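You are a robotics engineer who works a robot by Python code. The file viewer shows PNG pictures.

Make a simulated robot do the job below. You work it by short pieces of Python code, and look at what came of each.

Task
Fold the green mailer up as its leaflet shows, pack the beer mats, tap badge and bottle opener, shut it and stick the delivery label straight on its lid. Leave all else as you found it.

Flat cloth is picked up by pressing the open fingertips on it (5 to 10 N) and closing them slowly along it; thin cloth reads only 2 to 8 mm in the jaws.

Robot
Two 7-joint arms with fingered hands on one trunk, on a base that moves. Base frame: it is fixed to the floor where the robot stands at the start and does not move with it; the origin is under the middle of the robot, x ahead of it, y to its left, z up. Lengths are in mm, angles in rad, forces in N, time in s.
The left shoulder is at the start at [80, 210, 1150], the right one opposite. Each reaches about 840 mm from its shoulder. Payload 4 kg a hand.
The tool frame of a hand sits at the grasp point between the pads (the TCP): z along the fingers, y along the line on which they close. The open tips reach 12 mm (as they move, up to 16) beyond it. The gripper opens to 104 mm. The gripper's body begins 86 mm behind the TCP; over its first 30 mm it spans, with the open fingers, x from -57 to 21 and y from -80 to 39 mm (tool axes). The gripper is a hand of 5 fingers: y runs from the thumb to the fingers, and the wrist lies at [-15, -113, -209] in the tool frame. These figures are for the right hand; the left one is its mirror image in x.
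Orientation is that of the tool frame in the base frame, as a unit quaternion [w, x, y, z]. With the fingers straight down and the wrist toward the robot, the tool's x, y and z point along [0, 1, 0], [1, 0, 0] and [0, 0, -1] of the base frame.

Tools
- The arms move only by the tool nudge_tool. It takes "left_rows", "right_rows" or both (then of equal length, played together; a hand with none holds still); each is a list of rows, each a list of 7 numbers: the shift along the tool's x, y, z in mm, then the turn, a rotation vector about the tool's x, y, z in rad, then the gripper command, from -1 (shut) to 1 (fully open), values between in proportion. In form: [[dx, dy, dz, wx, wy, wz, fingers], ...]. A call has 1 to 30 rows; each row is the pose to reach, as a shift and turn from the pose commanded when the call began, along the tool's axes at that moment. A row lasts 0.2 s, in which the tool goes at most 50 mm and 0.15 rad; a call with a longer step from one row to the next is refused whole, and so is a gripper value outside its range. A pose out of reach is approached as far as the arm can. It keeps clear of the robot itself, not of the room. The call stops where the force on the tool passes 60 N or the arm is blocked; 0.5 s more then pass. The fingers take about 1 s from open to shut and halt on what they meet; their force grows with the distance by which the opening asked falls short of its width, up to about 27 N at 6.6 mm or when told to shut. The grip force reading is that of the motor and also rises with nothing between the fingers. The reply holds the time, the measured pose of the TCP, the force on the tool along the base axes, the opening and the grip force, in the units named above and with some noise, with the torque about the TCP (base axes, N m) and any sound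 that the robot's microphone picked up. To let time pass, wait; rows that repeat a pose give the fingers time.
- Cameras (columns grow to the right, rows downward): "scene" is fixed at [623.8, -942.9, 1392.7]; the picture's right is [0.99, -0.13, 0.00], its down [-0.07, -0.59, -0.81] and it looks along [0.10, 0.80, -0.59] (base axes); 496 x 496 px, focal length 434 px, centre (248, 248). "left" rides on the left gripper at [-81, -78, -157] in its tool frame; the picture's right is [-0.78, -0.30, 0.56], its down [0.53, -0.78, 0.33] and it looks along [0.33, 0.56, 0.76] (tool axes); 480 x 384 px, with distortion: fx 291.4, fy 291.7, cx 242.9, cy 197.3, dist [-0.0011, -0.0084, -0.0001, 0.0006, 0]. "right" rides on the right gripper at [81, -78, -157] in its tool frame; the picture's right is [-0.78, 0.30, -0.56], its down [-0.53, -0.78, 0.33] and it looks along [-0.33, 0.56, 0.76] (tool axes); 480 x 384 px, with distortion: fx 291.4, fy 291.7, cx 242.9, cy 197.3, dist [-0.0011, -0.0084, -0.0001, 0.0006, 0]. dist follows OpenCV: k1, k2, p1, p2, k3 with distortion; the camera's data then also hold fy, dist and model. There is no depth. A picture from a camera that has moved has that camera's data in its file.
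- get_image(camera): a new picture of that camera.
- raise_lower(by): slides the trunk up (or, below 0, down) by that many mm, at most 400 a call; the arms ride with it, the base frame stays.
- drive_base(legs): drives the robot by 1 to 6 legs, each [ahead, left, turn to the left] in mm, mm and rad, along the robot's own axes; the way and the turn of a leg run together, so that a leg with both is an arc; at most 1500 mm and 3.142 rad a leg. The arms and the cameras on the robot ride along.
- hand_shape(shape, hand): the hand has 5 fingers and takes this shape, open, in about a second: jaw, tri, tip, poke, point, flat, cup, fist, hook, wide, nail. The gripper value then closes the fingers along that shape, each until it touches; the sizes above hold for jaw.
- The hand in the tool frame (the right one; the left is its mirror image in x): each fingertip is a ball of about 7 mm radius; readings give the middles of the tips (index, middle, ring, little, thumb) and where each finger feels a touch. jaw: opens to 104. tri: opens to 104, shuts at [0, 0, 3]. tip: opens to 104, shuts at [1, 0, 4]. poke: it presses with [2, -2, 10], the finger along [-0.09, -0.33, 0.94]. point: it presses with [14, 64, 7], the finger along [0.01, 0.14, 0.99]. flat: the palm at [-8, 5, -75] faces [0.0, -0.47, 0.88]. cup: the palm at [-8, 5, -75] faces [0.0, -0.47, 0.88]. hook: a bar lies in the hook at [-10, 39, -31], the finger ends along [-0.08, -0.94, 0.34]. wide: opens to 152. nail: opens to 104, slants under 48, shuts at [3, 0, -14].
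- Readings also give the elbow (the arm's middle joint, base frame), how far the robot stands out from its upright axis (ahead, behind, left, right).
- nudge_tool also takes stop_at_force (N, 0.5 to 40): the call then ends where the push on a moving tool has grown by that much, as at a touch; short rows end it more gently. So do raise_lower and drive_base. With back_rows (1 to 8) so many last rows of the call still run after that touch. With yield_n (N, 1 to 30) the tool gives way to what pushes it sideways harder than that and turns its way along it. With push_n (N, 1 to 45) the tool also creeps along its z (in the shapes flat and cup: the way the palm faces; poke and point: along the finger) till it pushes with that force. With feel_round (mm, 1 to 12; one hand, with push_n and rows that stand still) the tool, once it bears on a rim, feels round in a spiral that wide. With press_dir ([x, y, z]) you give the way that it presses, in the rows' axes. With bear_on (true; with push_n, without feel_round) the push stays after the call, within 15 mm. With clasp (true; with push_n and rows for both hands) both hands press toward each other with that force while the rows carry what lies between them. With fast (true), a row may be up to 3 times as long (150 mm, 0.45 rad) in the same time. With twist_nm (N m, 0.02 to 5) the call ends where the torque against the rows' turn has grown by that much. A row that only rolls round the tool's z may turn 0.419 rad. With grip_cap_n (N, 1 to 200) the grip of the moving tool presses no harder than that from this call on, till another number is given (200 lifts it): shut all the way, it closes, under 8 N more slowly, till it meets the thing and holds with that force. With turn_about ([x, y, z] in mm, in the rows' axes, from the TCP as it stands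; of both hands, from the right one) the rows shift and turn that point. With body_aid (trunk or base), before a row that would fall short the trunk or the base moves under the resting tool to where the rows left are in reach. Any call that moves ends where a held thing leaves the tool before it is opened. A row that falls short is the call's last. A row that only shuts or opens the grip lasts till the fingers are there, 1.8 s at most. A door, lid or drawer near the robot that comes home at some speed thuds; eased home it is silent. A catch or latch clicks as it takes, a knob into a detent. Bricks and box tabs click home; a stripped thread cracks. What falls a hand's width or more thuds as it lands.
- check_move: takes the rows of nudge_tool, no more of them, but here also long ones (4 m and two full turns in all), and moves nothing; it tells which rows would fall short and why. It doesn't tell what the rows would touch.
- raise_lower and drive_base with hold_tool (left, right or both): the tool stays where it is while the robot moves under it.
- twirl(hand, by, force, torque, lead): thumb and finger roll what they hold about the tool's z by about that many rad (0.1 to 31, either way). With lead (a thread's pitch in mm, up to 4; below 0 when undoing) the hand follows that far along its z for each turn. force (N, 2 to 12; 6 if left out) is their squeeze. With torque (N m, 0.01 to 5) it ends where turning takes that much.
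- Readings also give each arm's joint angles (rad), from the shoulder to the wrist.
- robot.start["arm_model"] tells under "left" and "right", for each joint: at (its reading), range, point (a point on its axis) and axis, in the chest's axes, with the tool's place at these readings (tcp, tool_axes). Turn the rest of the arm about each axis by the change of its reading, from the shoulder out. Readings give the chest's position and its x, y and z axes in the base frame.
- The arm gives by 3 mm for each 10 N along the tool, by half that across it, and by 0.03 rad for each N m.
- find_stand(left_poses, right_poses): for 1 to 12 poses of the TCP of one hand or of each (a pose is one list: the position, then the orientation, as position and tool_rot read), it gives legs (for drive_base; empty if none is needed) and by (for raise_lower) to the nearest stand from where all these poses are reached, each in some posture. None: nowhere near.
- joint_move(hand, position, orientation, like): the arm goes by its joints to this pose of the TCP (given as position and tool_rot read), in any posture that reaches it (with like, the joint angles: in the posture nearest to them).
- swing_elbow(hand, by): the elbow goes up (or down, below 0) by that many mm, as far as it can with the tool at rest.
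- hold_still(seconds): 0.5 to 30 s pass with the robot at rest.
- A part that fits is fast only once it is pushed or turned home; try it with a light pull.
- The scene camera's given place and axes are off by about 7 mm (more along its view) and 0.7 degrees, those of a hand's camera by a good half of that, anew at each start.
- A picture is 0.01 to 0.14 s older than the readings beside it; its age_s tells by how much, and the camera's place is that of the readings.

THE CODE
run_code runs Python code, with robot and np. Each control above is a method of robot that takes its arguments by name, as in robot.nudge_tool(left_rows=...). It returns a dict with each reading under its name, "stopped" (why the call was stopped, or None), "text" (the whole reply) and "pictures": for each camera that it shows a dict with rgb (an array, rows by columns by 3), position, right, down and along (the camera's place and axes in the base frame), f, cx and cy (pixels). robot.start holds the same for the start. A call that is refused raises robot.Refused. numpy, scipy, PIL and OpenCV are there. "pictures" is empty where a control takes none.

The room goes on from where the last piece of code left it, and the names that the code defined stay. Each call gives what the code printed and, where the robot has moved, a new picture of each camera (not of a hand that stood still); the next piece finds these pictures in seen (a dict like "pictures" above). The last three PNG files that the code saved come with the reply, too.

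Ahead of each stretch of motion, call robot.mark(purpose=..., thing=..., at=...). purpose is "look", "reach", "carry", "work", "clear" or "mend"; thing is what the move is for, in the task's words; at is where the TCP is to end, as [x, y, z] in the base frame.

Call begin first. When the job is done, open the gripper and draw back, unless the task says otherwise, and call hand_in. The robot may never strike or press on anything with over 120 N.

Request:
begin()

```text
The code runs in /workdir/runs/start0.
t: 0.0
left_position: [605.4, 56.3, 1038.6]
left_tool_rot: [-0.001, 0.707, 0.707, 0.0]
left_force: [0.2, 0.0, -0.4]
left_torque: [0.0, 0.0, 0.0]
left_finger_gap: 103.8
left_grasp_force: 0.0
left_shape: jaw
left_fingertips: [[-5.5, 57.9, 3.9], [10.9, 59.4, 3.9], [28.5, 60.7, -0.1], [42.7, 57.1, -19.1], [0.6, -58.9, 1.9]]
left_joint angles: [-0.283, 1.122, -0.063, 1.353, -0.145, -1.854, 0.243]
left_elbow: [332.4, 136.3, 1002.3]
right_position: [390.4, -406.7, 967.7]
right_tool_rot: [-0.002, 0.707, 0.707, 0.0]
right_force: [0.0, 0.8, 0.1]
right_torque: [-0.01, 0.02, -0.03]
right_finger_gap: 103.4
right_grasp_force: 0.1
right_shape: jaw
right_fingertips: [[5.7, 58.0, 2.8], [-10.9, 58.9, 4.0], [-27.9, 59.0, -0.4], [-42.3, 57.2, -18.3], [0.4, -59.1, 1.8]]
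right_joint angles: [1.126, 0.7, -0.358, 2.012, 0.756, -2.012, -0.223]
right_elbow: [148.7, -373.7, 906.9]
trunk travel left (down, up): [-525.0, 315.0]
robot x, y, heading: [-1.3, 1.0, 0.001]
stands out: [682.0, 270.0, 289.0, 469.0]
chest position: [2.5, -1.6, 1150.1]
chest axes: [[1.0, 0.0, -0.0026], [0.0, 1.0, 0.0012], [0.0026, -0.0012, 1.0]]
at 0 s; pictures: scene, right, left
```

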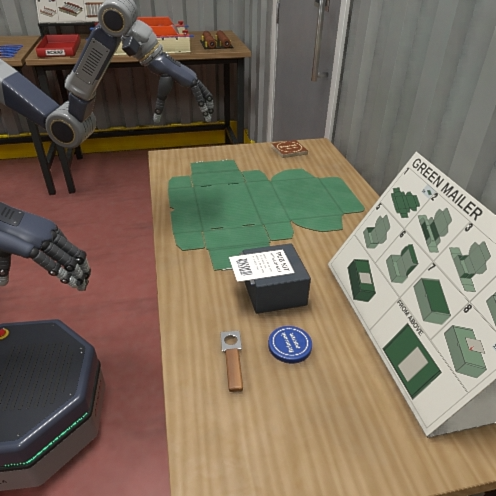

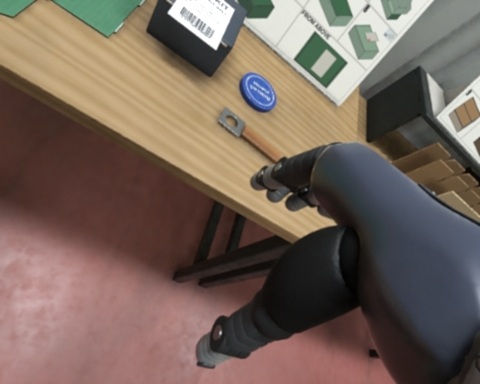

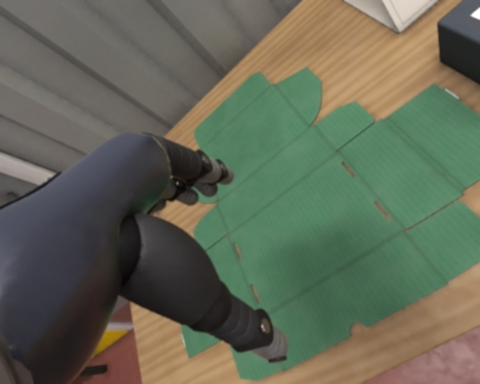

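```python
from PIL import Image
import cv2, json
print(robot.start.keys())
P=robot.start['pictures']
for k,v in P.items():
    print(k,{a:b for a,b in v.items() if a!='rgb'})
def up(img,box=None,s=3,name='a.png'):
    im=Image.fromarray(np.asarray(img).astype(np.uint8))
    if box: im=im.crop(box)
    im=im.resize((int(im.width*s),int(im.height*s)),Image.LANCZOS); im.save(name)
up(P['scene']['rgb'],(316,140,496,450),5,'leaf.png')
up(P['scene']['rgb'],(140,120,380,400),5,'tab.png')
up(P['left']['rgb'],None,3,'l.png')
print(robot.start['arm_model'])
```

```text
dict_keys(['stopped', 'text', 't', 'left_position', 'left_tool_rot', 'left_force', 'left_torque', 'left_finger_gap', 'left_grasp_force', 'left_shape', 'left_fingertips', 'left_joint angles', 'left_elbow', 'right_position', 'right_tool_rot', 'right_force', 'right_torque', 'right_finger_gap', 'right_grasp_force', 'right_shape', 'right_fingertips', 'right_joint angles', 'right_elbow', 'trunk travel left (down, up)', 'robot x, y, heading', 'stands out', 'chest position', 'chest axes', 'pictures', 'arm_model'])
scene {'position': array([ 623.8, -942.9, 1392.7]), 'right': array([ 0.9921, -0.1251,  0.    ]), 'down': array([-0.0739, -0.586 , -0.807 ]), 'along': array([ 0.1009,  0.8006, -0.5906]), 'f': 434.3, 'cx': 248.0, 'cy': 248.0, 'age_s': 0.073}
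right {'position': array([ 312.8, -323.6, 1125.7]), 'right': array([ 0.2974, -0.7766,  0.5554]), 'down': array([-0.7778, -0.5345, -0.3308]), 'along': array([ 0.5537, -0.3336, -0.763 ]), 'f': 291.4, 'cx': 242.9, 'cy': 197.3, 'fy': 291.7, 'dist': array([-0.0011, -0.0084, -0.0001,  0.0006,  0.    ]), 'model': 'radial', 'age_s': 0.042}
left {'position': array([ 527.6,  -24.8, 1196.4]), 'right': array([-0.2955, -0.7757, -0.5578]), 'down': array([-0.7776,  0.5344, -0.3312]), 'along': array([ 0.5549,  0.3359, -0.7611]), 'f': 291.4, 'cx': 242.9, 'cy': 197.3, 'fy': 291.7, 'dist': array([-0.0011, -0.0084, -0.0001,  0.0006,  0.    ]), 'model': 'radial', 'age_s': 0.049}
{'left': {'at': [-0.28309, 1.12207, -0.06248, 1.35246, -0.14521, -1.85284, 0.24312], 'range': [[-1.8675, 1.8675], [-1.15192, 2.16421], [-2.56563, 2.56563], [0.03491, 2.56563], [-2.86234, 2.86234], [-2.00713, 2.00713], [-3.00197, 3.00197]], 'point': [[76.9, 211.4, 70.1], [77.0, 211.3, 0.1], [155.0, 188.6, -38.8], [329.0, 139.3, -147.3], [368.9, 121.3, -59.6], [486.1, 74.3, 100.7], [528.4, 74.2, 44.9]], 'axis': [[-0.0026, 0.0012, 1.0], [-0.2794, -0.9602, 0.0004], [-0.8662, 0.2522, 0.4313], [-0.3047, -0.9508, -0.056], [-0.5742, 0.2303, -0.7856], [-0.1916, -0.9708, -0.1446], [-0.6047, 0.0008, 0.7965]], 'slides': [False, False, False, False, False, False, False], 'tcp': [600.3, 59.1, -108.1], 'tool_axes': [[-0.0002, 1.0, -0.0011], [1.0, 0.0002, 0.0036], [0.0036, -0.0011, -1.0]]}, 'right': {'at': [1.12591, 0.69953, -0.35727, 2.01236, 0.75538, -2.01202, -0.22393], 'range': [[-1.8675, 1.8675], [-1.15192, 2.16421], [-2.56563, 2.56563], [0.03491, 2.56563], [-2.86234, 2.86234], [-2.00713, 2.00713], [-3.00197, 3.00197]], 'point': [[76.9, -208.6, 70.5], [77.0, -208.7, 0.5], [102.1, -261.1, -68.2], [148.3, -373.4, -240.7], [180.5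, -377.8, -148.2], [271.0, -418.5, 30.1], [313.4, -418.6, -25.7]], 'axis': [[0.0026, -0.0012, -1.0], [-0.9027, -0.4304, -0.0018], [0.2791, -0.5821, -0.7637], [-0.7311, -0.6444, 0.224], [0.4436, -0.1996, 0.8737], [-0.1769, -0.9752, -0.1329], [0.605, -0.0012, -0.7962]], 'slides': [False, False, False, False, False, False, False], 'tcp': [385.3, -403.8, -178.7], 'tool_axes': [[0.0002, 1.0, -0.0014], [1.0, -0.0002, 0.004], [0.004, -0.0014, -1.0]]}}
at 0 s; pictures: leaf.png, tab.png, l.png
```

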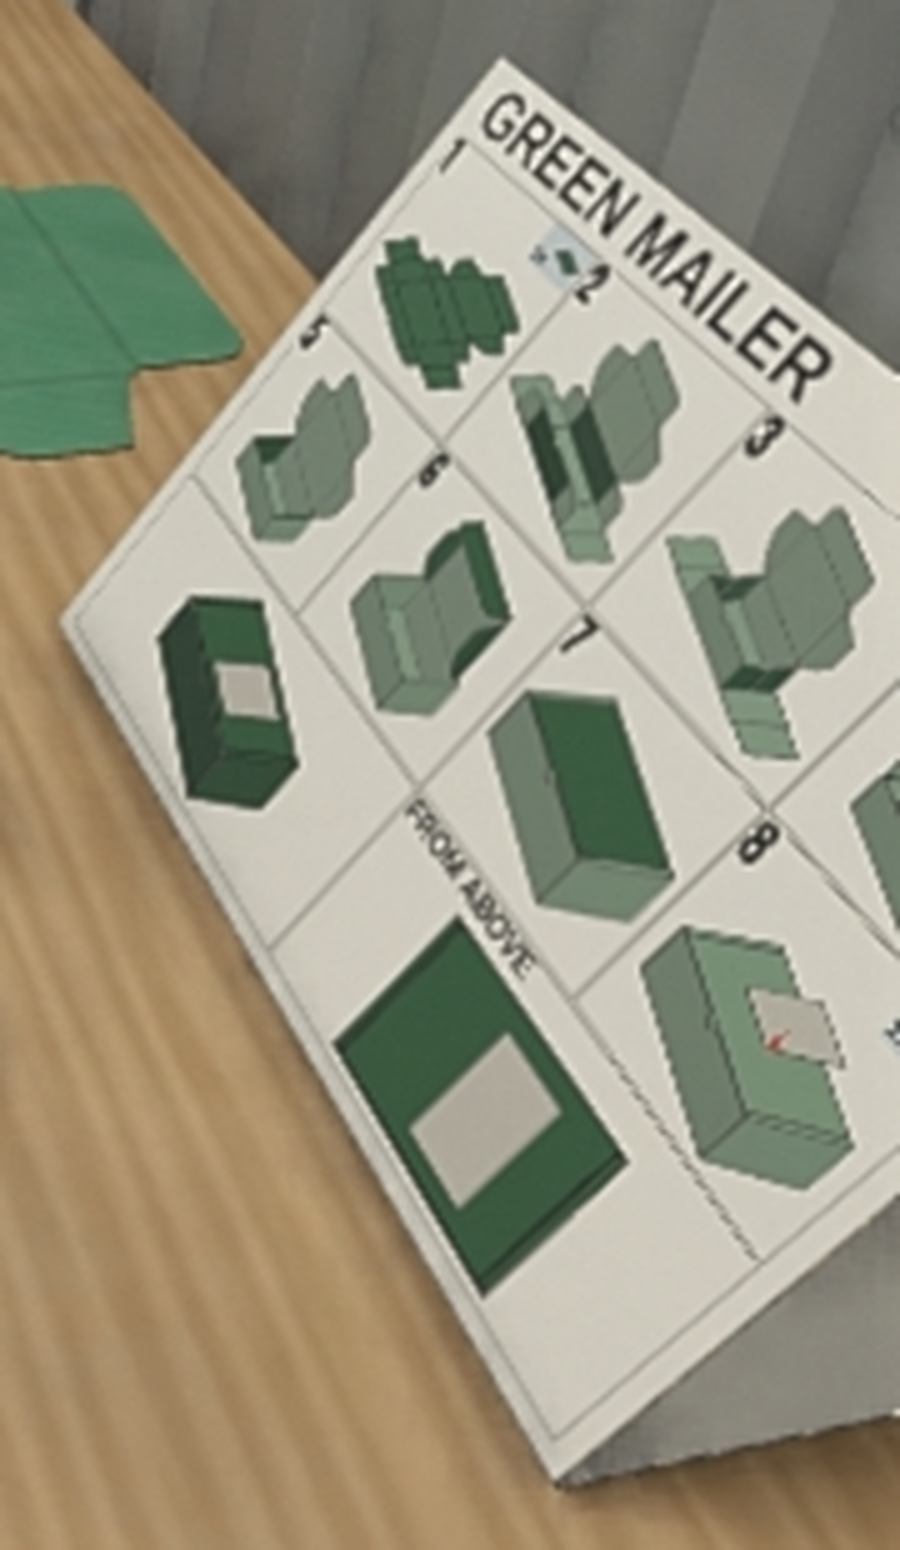

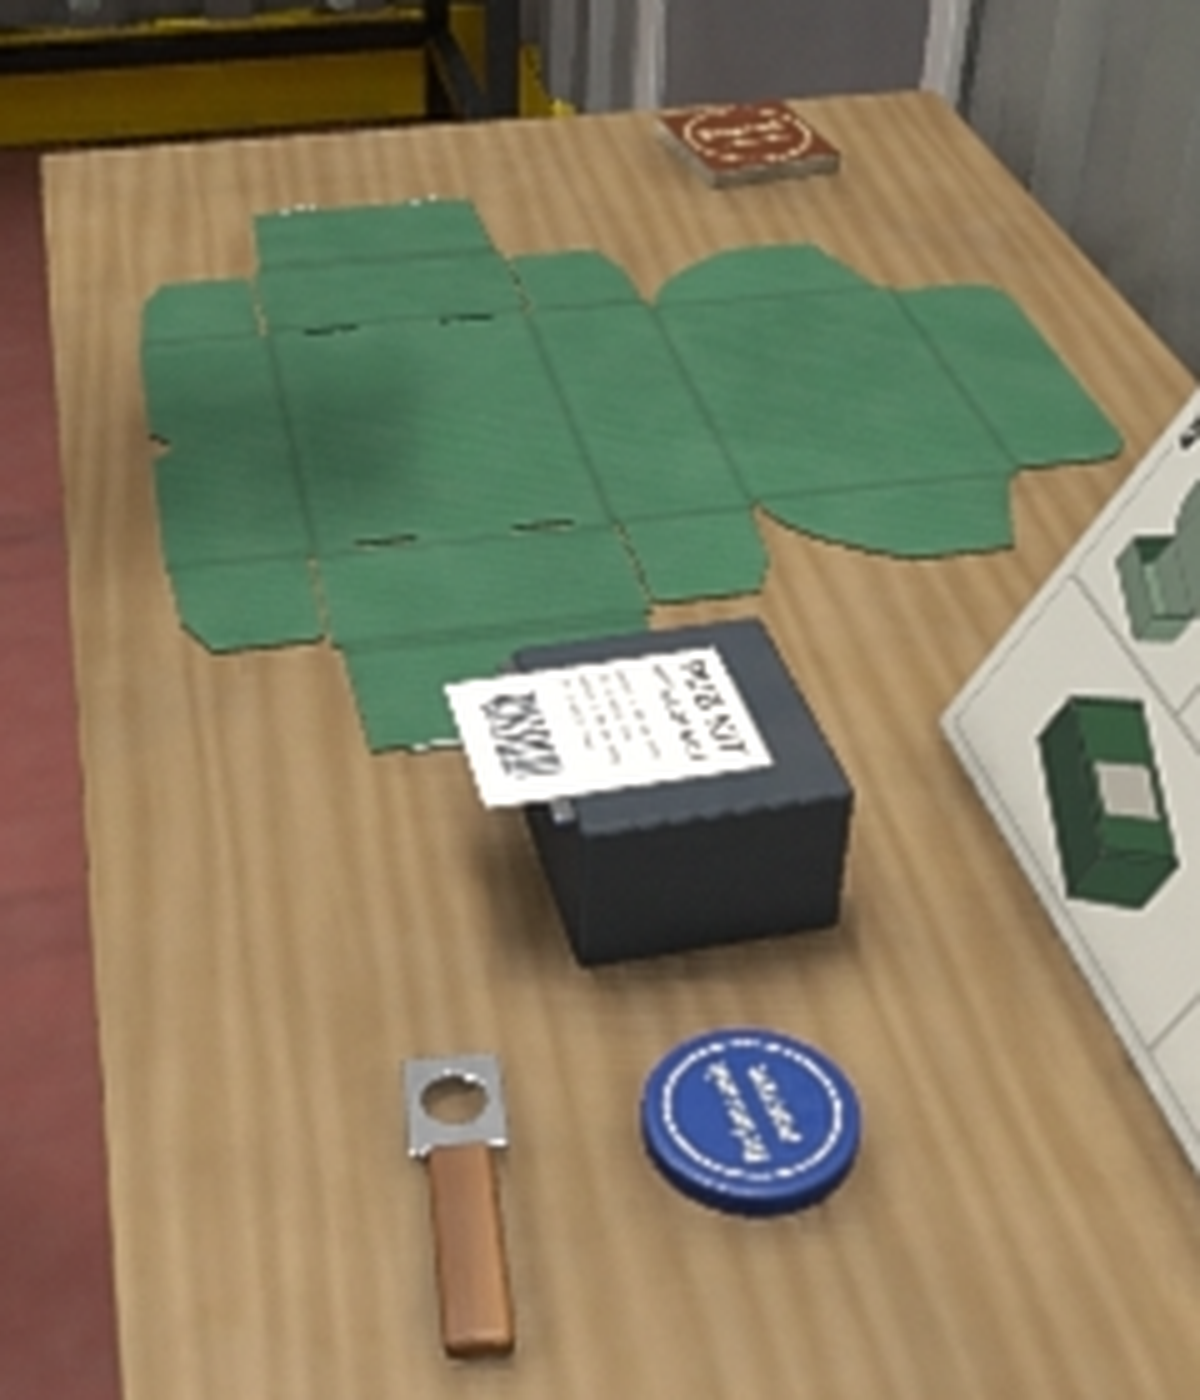

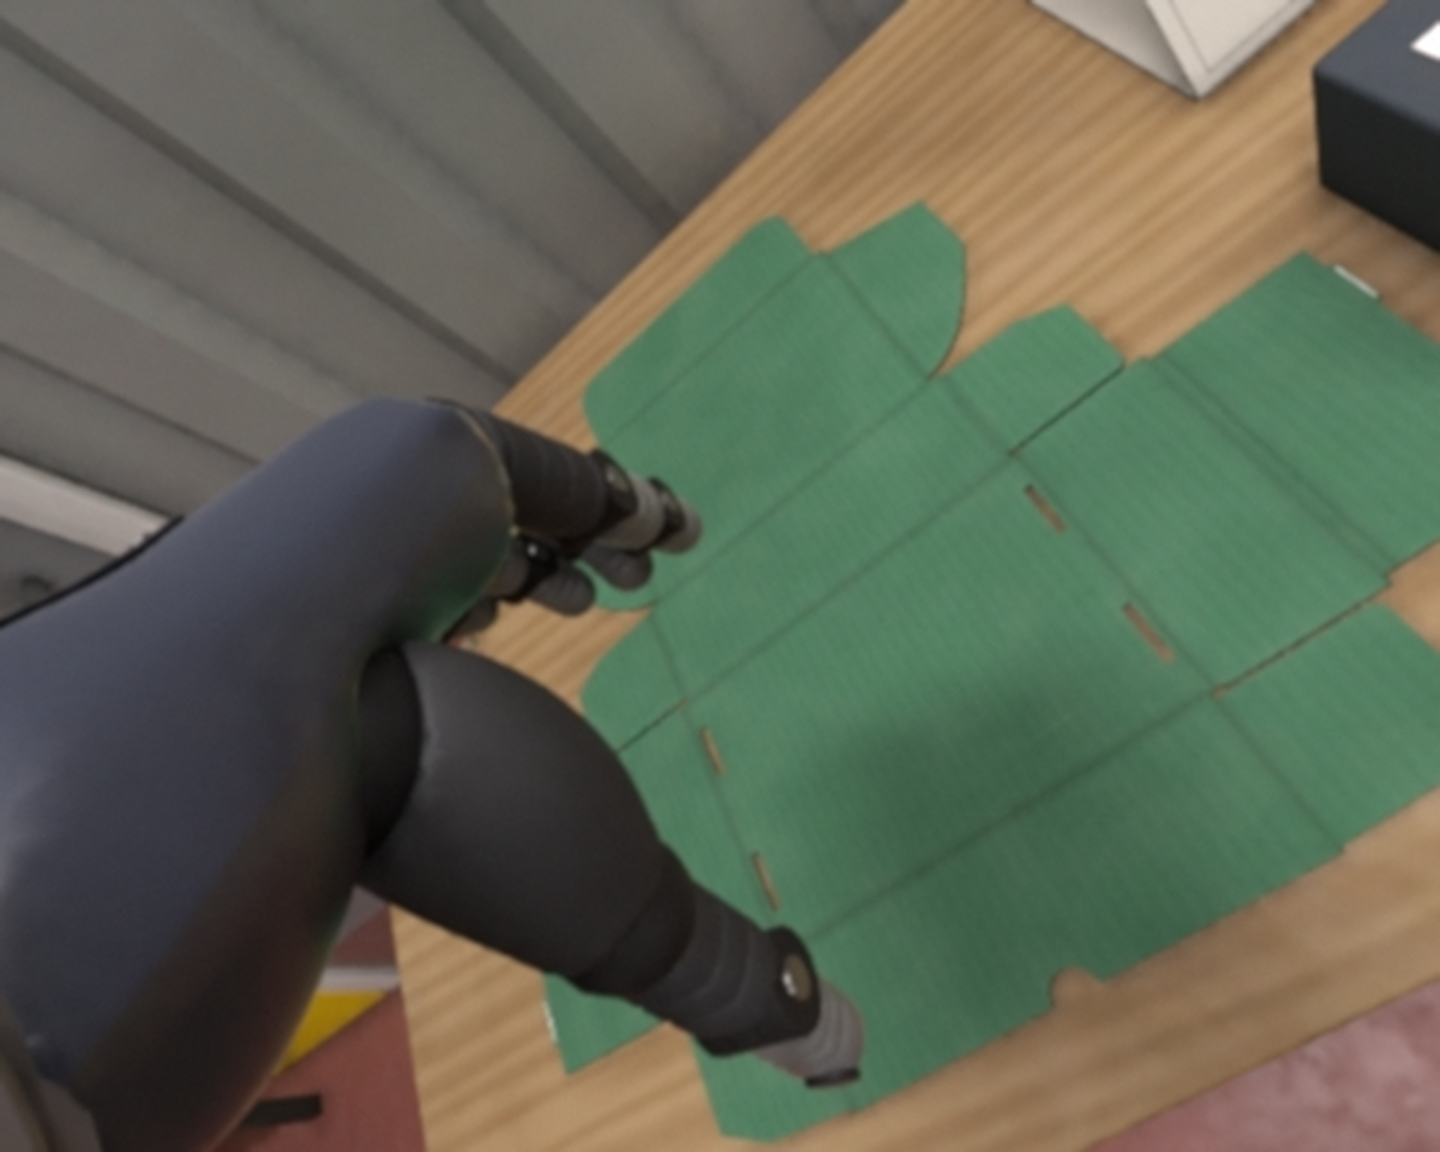

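```python
def grab(cam,n=1):
    ims=[];
    for i in range(n):
        r=robot.get_image(camera=cam); p=r['pictures'][cam]; ims.append(p['rgb'].astype(float))
    p=dict(p); p['rgb']=np.mean(ims,0); return p
S0=grab('scene',8); R0=grab('right',8); L0=grab('left',8)
print(r if False else '')
def ray(c,u,v):
    x=(u-c['cx'])/c['f']; y=(v-c['cy'])/c.get('fy',c['f'])
    if 'dist' in c:
        K=np.array([[c['f'],0,c['cx']],[0,c['fy'],c['cy']],[0,0,1]])
        x,y=cv2.undistortPoints(np.array([[[u,v]]],float),K,np.array(c['dist']))[0,0]
    d=np.array(c['along'])+x*np.array(c['right'])+y*np.array(c['down'])
    return np.array(c['position'],float),d/np.linalg.norm(d)
def onz(c,u,v,z):
    o,d=ray(c,u,v); return o+d*(z-o[2])/d[2]
def proj(c,p):
    p=np.asarray(p,float); q=p-np.array(c['position'])
    X=q@np.array(c['right']);Y=q@np.array(c['down']);Z=q@np.array(c['along'])
    x=X/Z;y=Y/Z
    if 'dist' in c:
        k1,k2,p1,p2,k3=c['dist']; r2=x*x+y*y; f=1+k1*r2+k2*r2*r2
        x,y=x*f+2*p1*x*y+p2*(r2+2*x*x), y*f+p1*(r2+2*y*y)+2*p2*x*y
    return np.stack([c['cx']+c['f']*x,c['cy']+c.get('fy',c['f'])*y],-1)
def tri(obs):
    A=np.zeros((3,3));b=np.zeros(3)
    rs=[ray(*o) for o in obs]
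    for o,d in rs:
        M=np.eye(3)-np.outer(d,d);A+=M;b+=M@o
    p=np.linalg.solve(A,b)
    return p,[round(float(np.linalg.norm(np.cross(p-o,d))),1) for o,d in rs]
def s5(u,v): return (S0,140+u/5-0.5,120+v/5-0.5)
def l3(u,v): return (L0,u/3-0.5,v/3-0.5)
for a,b in [((615,522),(1013,455)),((312,560),(1213,690)),((757,503),(935,375)),((1012,468),(822,254)),((525,313),(686,704)),((657,307),(653,606)),((1013,546),(921,201)),((386,540),(1147,632)),((542,525),(1045,508)),((329,329),(766,880)),((466,318),(712,751))]:
    print(tri([s5(*a),l3(*b)]))
up(R0['rgb'],(120,0,420,200),5,'r.png')
```

```text
(array([782.36958163, -26.15967987, 794.11641197]), [7.4, 7.4])
(array([630.63106968, -38.6140956 , 790.49640454]), [9.0, 9.0])
(array([857.13382933, -16.10565177, 793.56669908]), [7.0, 7.0])
(array([9.96903977e+02, 5.98014373e-01, 7.94594352e+02]), [7.0, 7.0])
(array([762.56984233, 199.29152989, 797.2701829 ]), [7.0, 7.0])
(array([840.8420667 , 203.29442888, 793.56684388]), [5.7, 5.7])
(array([978.14722121, -66.4362316 , 791.77019911]), [8.1, 8.1])
(array([666.52247069, -30.13756639, 793.80438473]), [7.5, 7.5])
(array([745.76248049, -24.49550304, 794.06295742]), [7.8, 7.8])
(array([647.92106766, 184.79954478, 800.6131348 ]), [7.3, 7.3])
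(array([726.88521495, 191.68801288, 799.56581859]), [6.6, 6.6])
at 0 s; pictures: r.png
```

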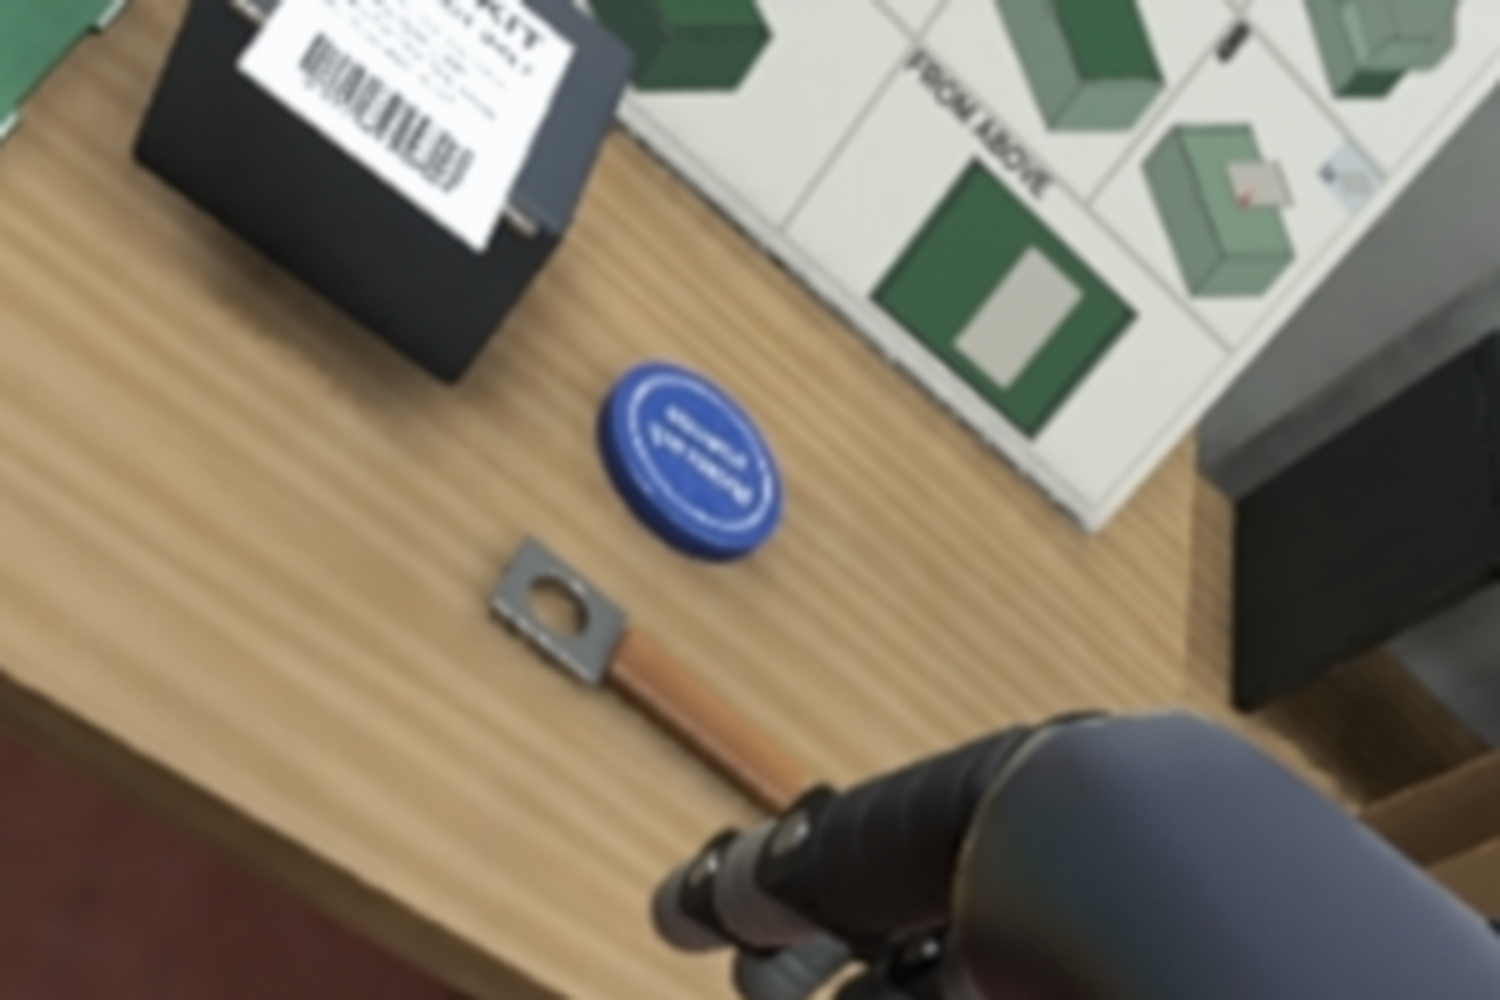

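```python
def rect(c,x0,x1,y0,y1,z,s=2,name=None,grid=50):
    # top view: up=+x, left=+y
    ys=np.arange(y1,y0,-1/s); xs=np.arange(x1,x0,-1/s)
    Y,X=np.meshgrid(ys,xs)
    uv=proj(c,np.stack([X,Y,np.full_like(X,z)],-1)).astype(np.float32)
    im=cv2.remap(np.asarray(c['rgb']).astype(np.float32),uv[...,0],uv[...,1],cv2.INTER_CUBIC)
    im=np.clip(im,0,255).astype(np.uint8).copy()
    if grid:
        for x in np.arange(np.ceil(x0/grid)*grid,x1,grid):
            r=int((x1-x)*s); cv2.putText(im,str(int(x)),(2,r-2),0,0.45,(255,255,0),1)
            for y in np.arange(np.ceil(y0/grid)*grid,y1,grid):
                cc=int((y1-y)*s); cv2.drawMarker(im,(cc,r),(255,0,0),0,7,1)
        for y in np.arange(np.ceil(y0/grid)*grid,y1,grid):
            cc=int((y1-y)*s); cv2.putText(im,str(int(y)),(cc+2,12),0,0.45,(255,255,0),1)
    if name: Image.fromarray(im).save(name)
    return im
rect(S0,480,1150,-480,550,793,1.4,'ts.png')
rect(L0,480,1150,-250,400,793,2,'tl.png')
# leaflet
src=np.float32([[316+502/5,140+57/5],[316+62/5,140+622/5],[316+560/5,140+1485/5]])
# 4 points from the grid: top-left, bottom-left, bottom-right, cell crossing
src=np.float32([[316+470/5,140+140/5],[316+76/5,140+622/5],[316+555/5,140+1440/5],[316+770/5,140+808/5]])-0.5
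dst=np.float32([[0,0],[0,1000],[1400,1000],[1050,333]])+[50,120]
H=cv2.getPerspectiveTransform(src,np.float32(dst))
Image.fromarray(np.clip(cv2.warpPerspective(S0['rgb'].astype(np.float32),H,(1500,1200),flags=cv2.INTER_CUBIC),0,255).astype(np.uint8)).save('leaf.png')
```

```text
at 0 s; pictures: ts.png, tl.png, leaf.png
```

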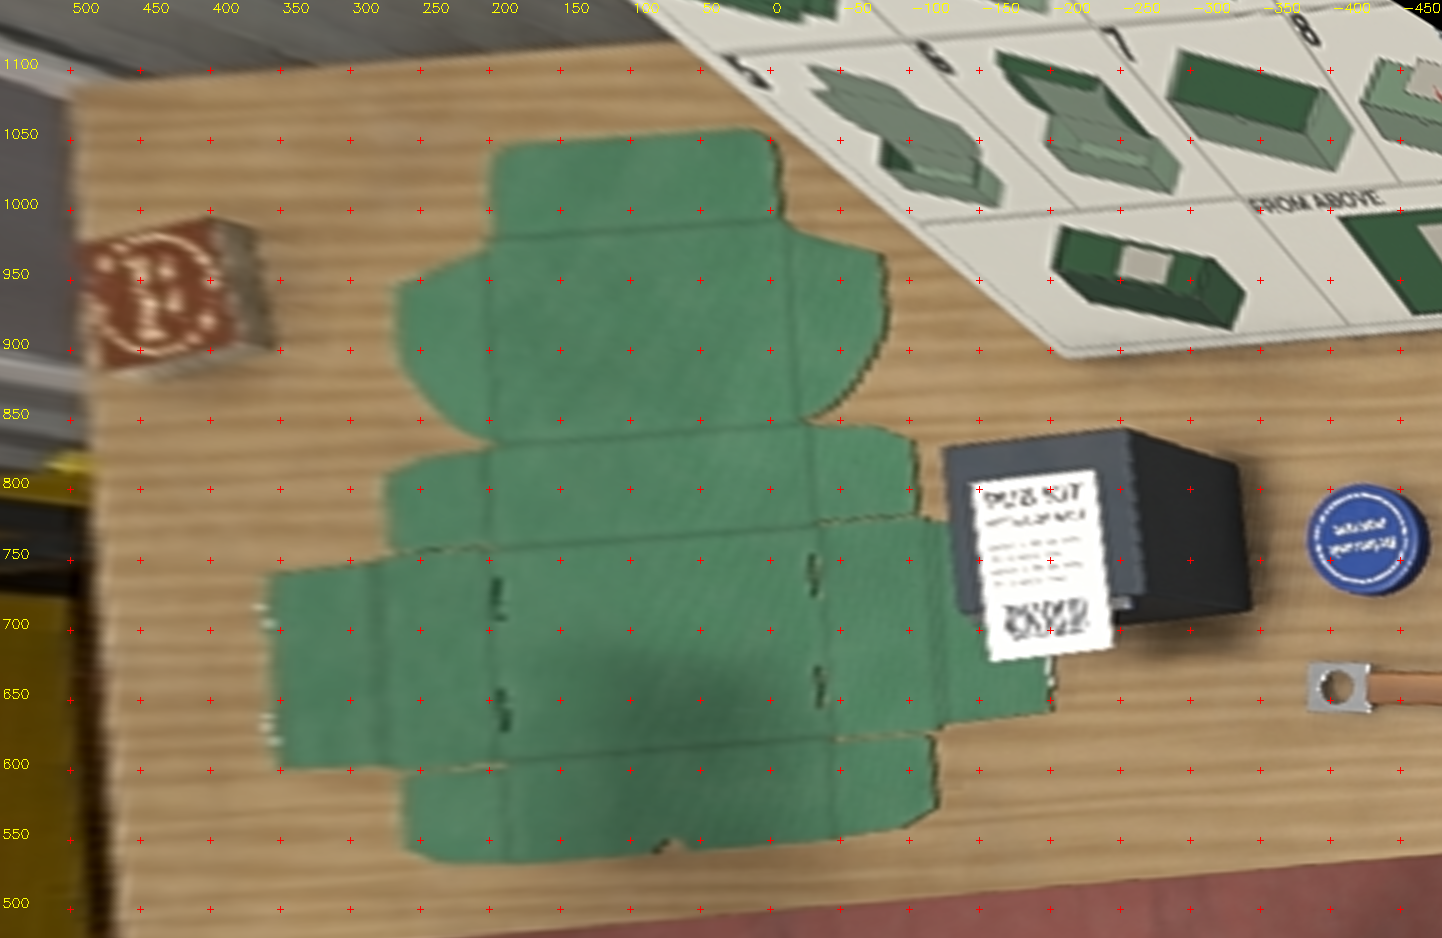

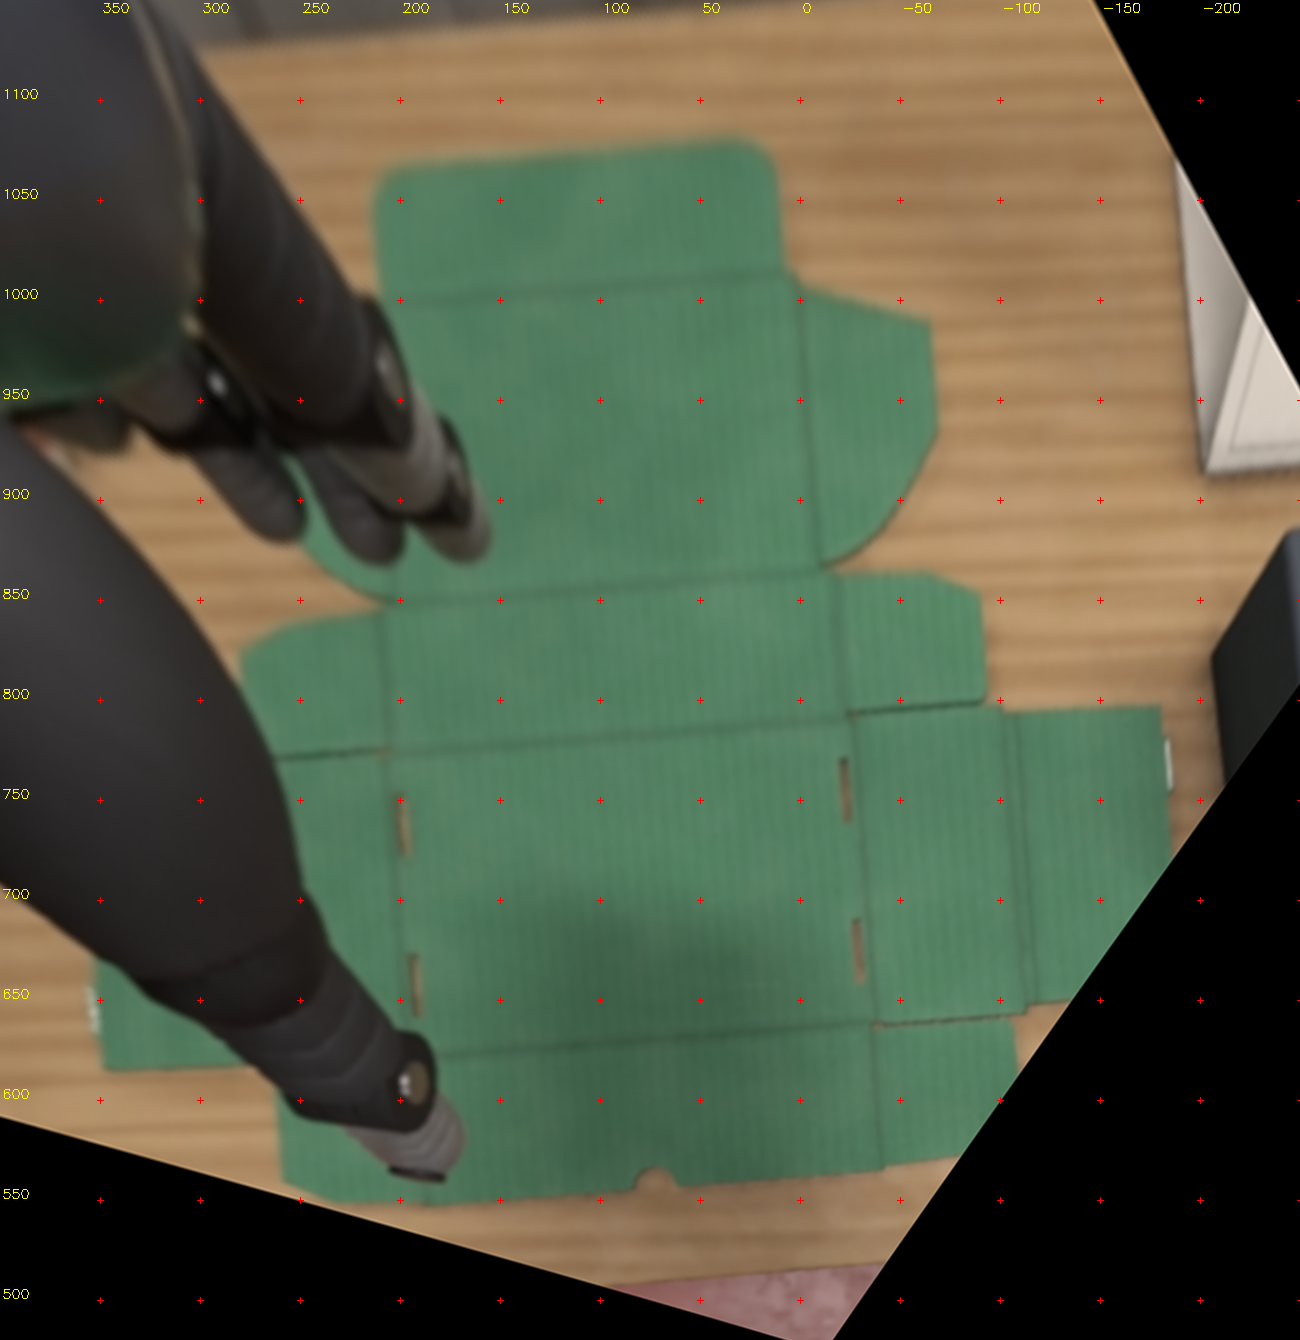

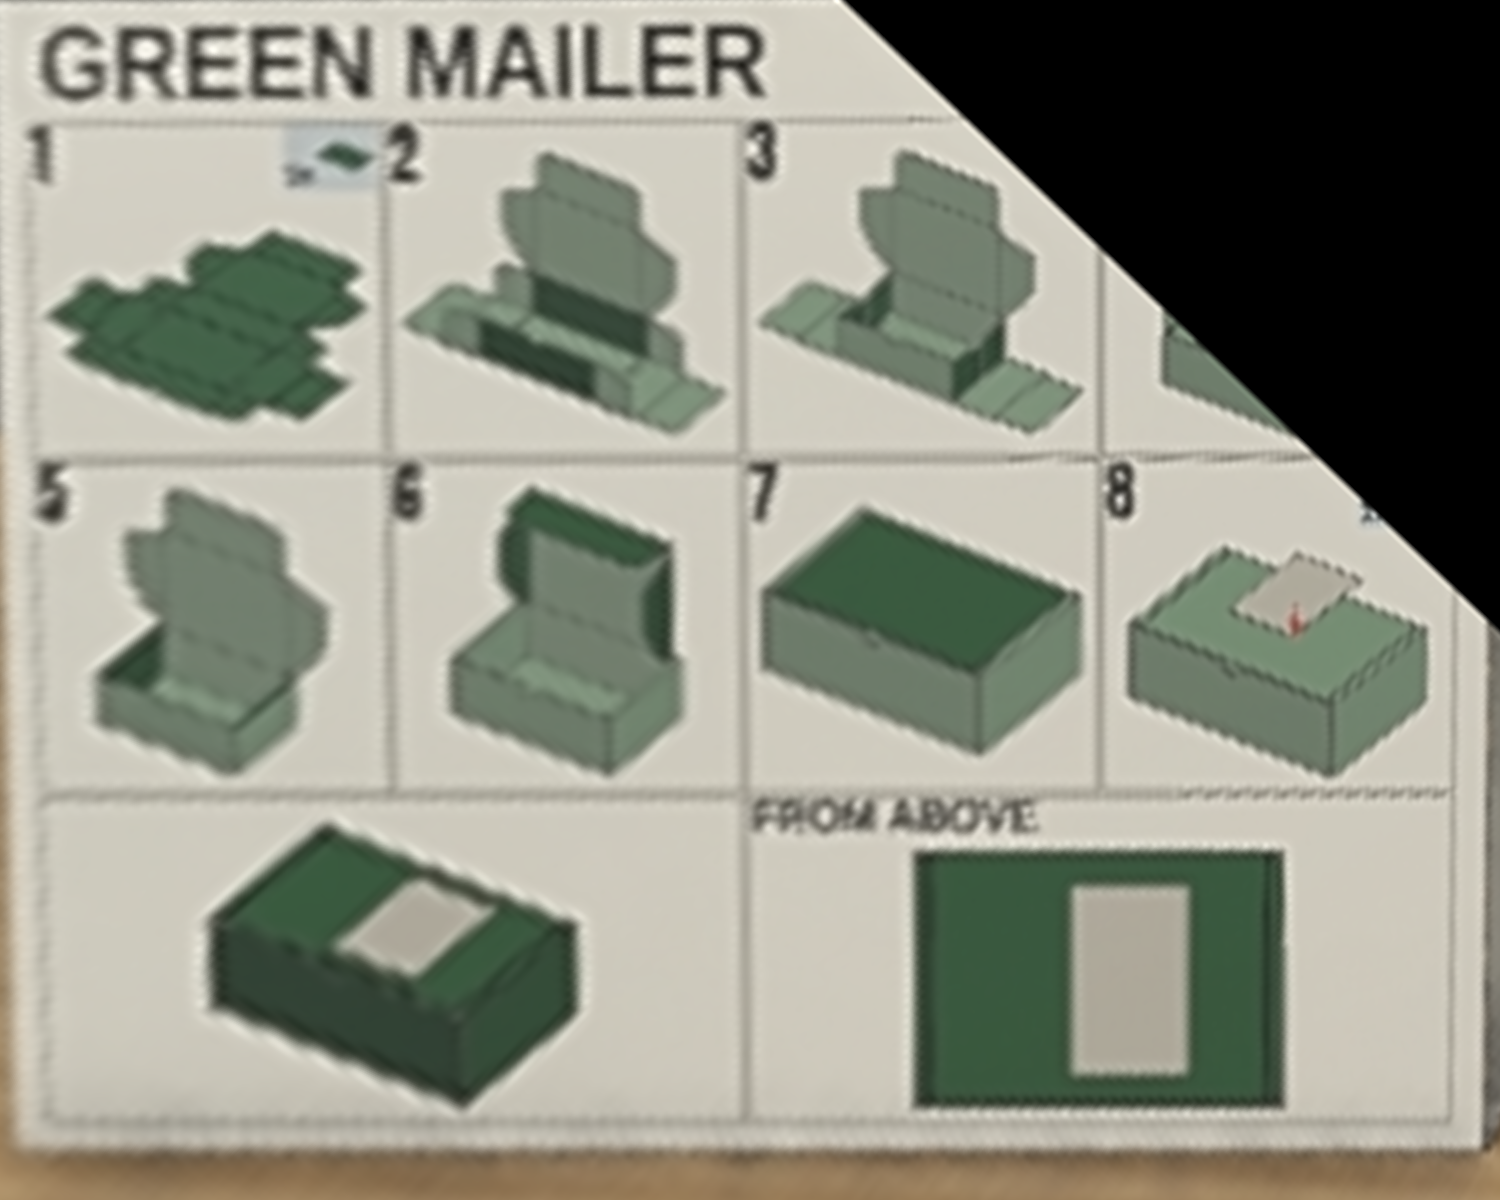

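```python
from scipy.spatial.transform import Rotation as Rot, Slerp
def q2R(q): return Rot.from_quat([q[1],q[2],q[3],q[0]]).as_matrix()
def R2q(R):
    q=Rot.from_matrix(R).as_quat(); return [q[3],q[0],q[1],q[2]]
st=robot.start
def tipsW(r,h): return np.array(r[h+'_position'])+np.array(r[h+'_fingertips'])@q2R(r[h+'_tool_rot']).T
def over(c,pts,box=None,s=4,name='o.png',lines=()):
    im=Image.fromarray(np.clip(c['rgb'],0,255).astype(np.uint8))
    if box is None: box=(0,0,im.width,im.height)
    im=im.crop(box); im=np.array(im.resize((int(im.width*s),int(im.height*s)),Image.LANCZOS))
    f=lambda p:tuple(int(round(t)) for t in ((proj(c,p)+0.5-np.array(box[:2]))*s))
    for p in pts: cv2.drawMarker(im,f(p),(255,0,0),0,9,1)
    for l in lines:
        for a,b in zip(l[:-1],l[1:]): cv2.line(im,f(a),f(b),(255,255,0),1,cv2.LINE_AA)
    Image.fromarray(im).save(name)
over(S0,tipsW(st,'left'),(90,0,240,140),7,'a.png')
over(S0,tipsW(st,'right'),(0,190,110,310),8,'b.png')
over(L0,tipsW(st,'left'),(130,130,330,384),5,'c.png')
```

```text
at 0 s; pictures: a.png, b.png, c.png
```

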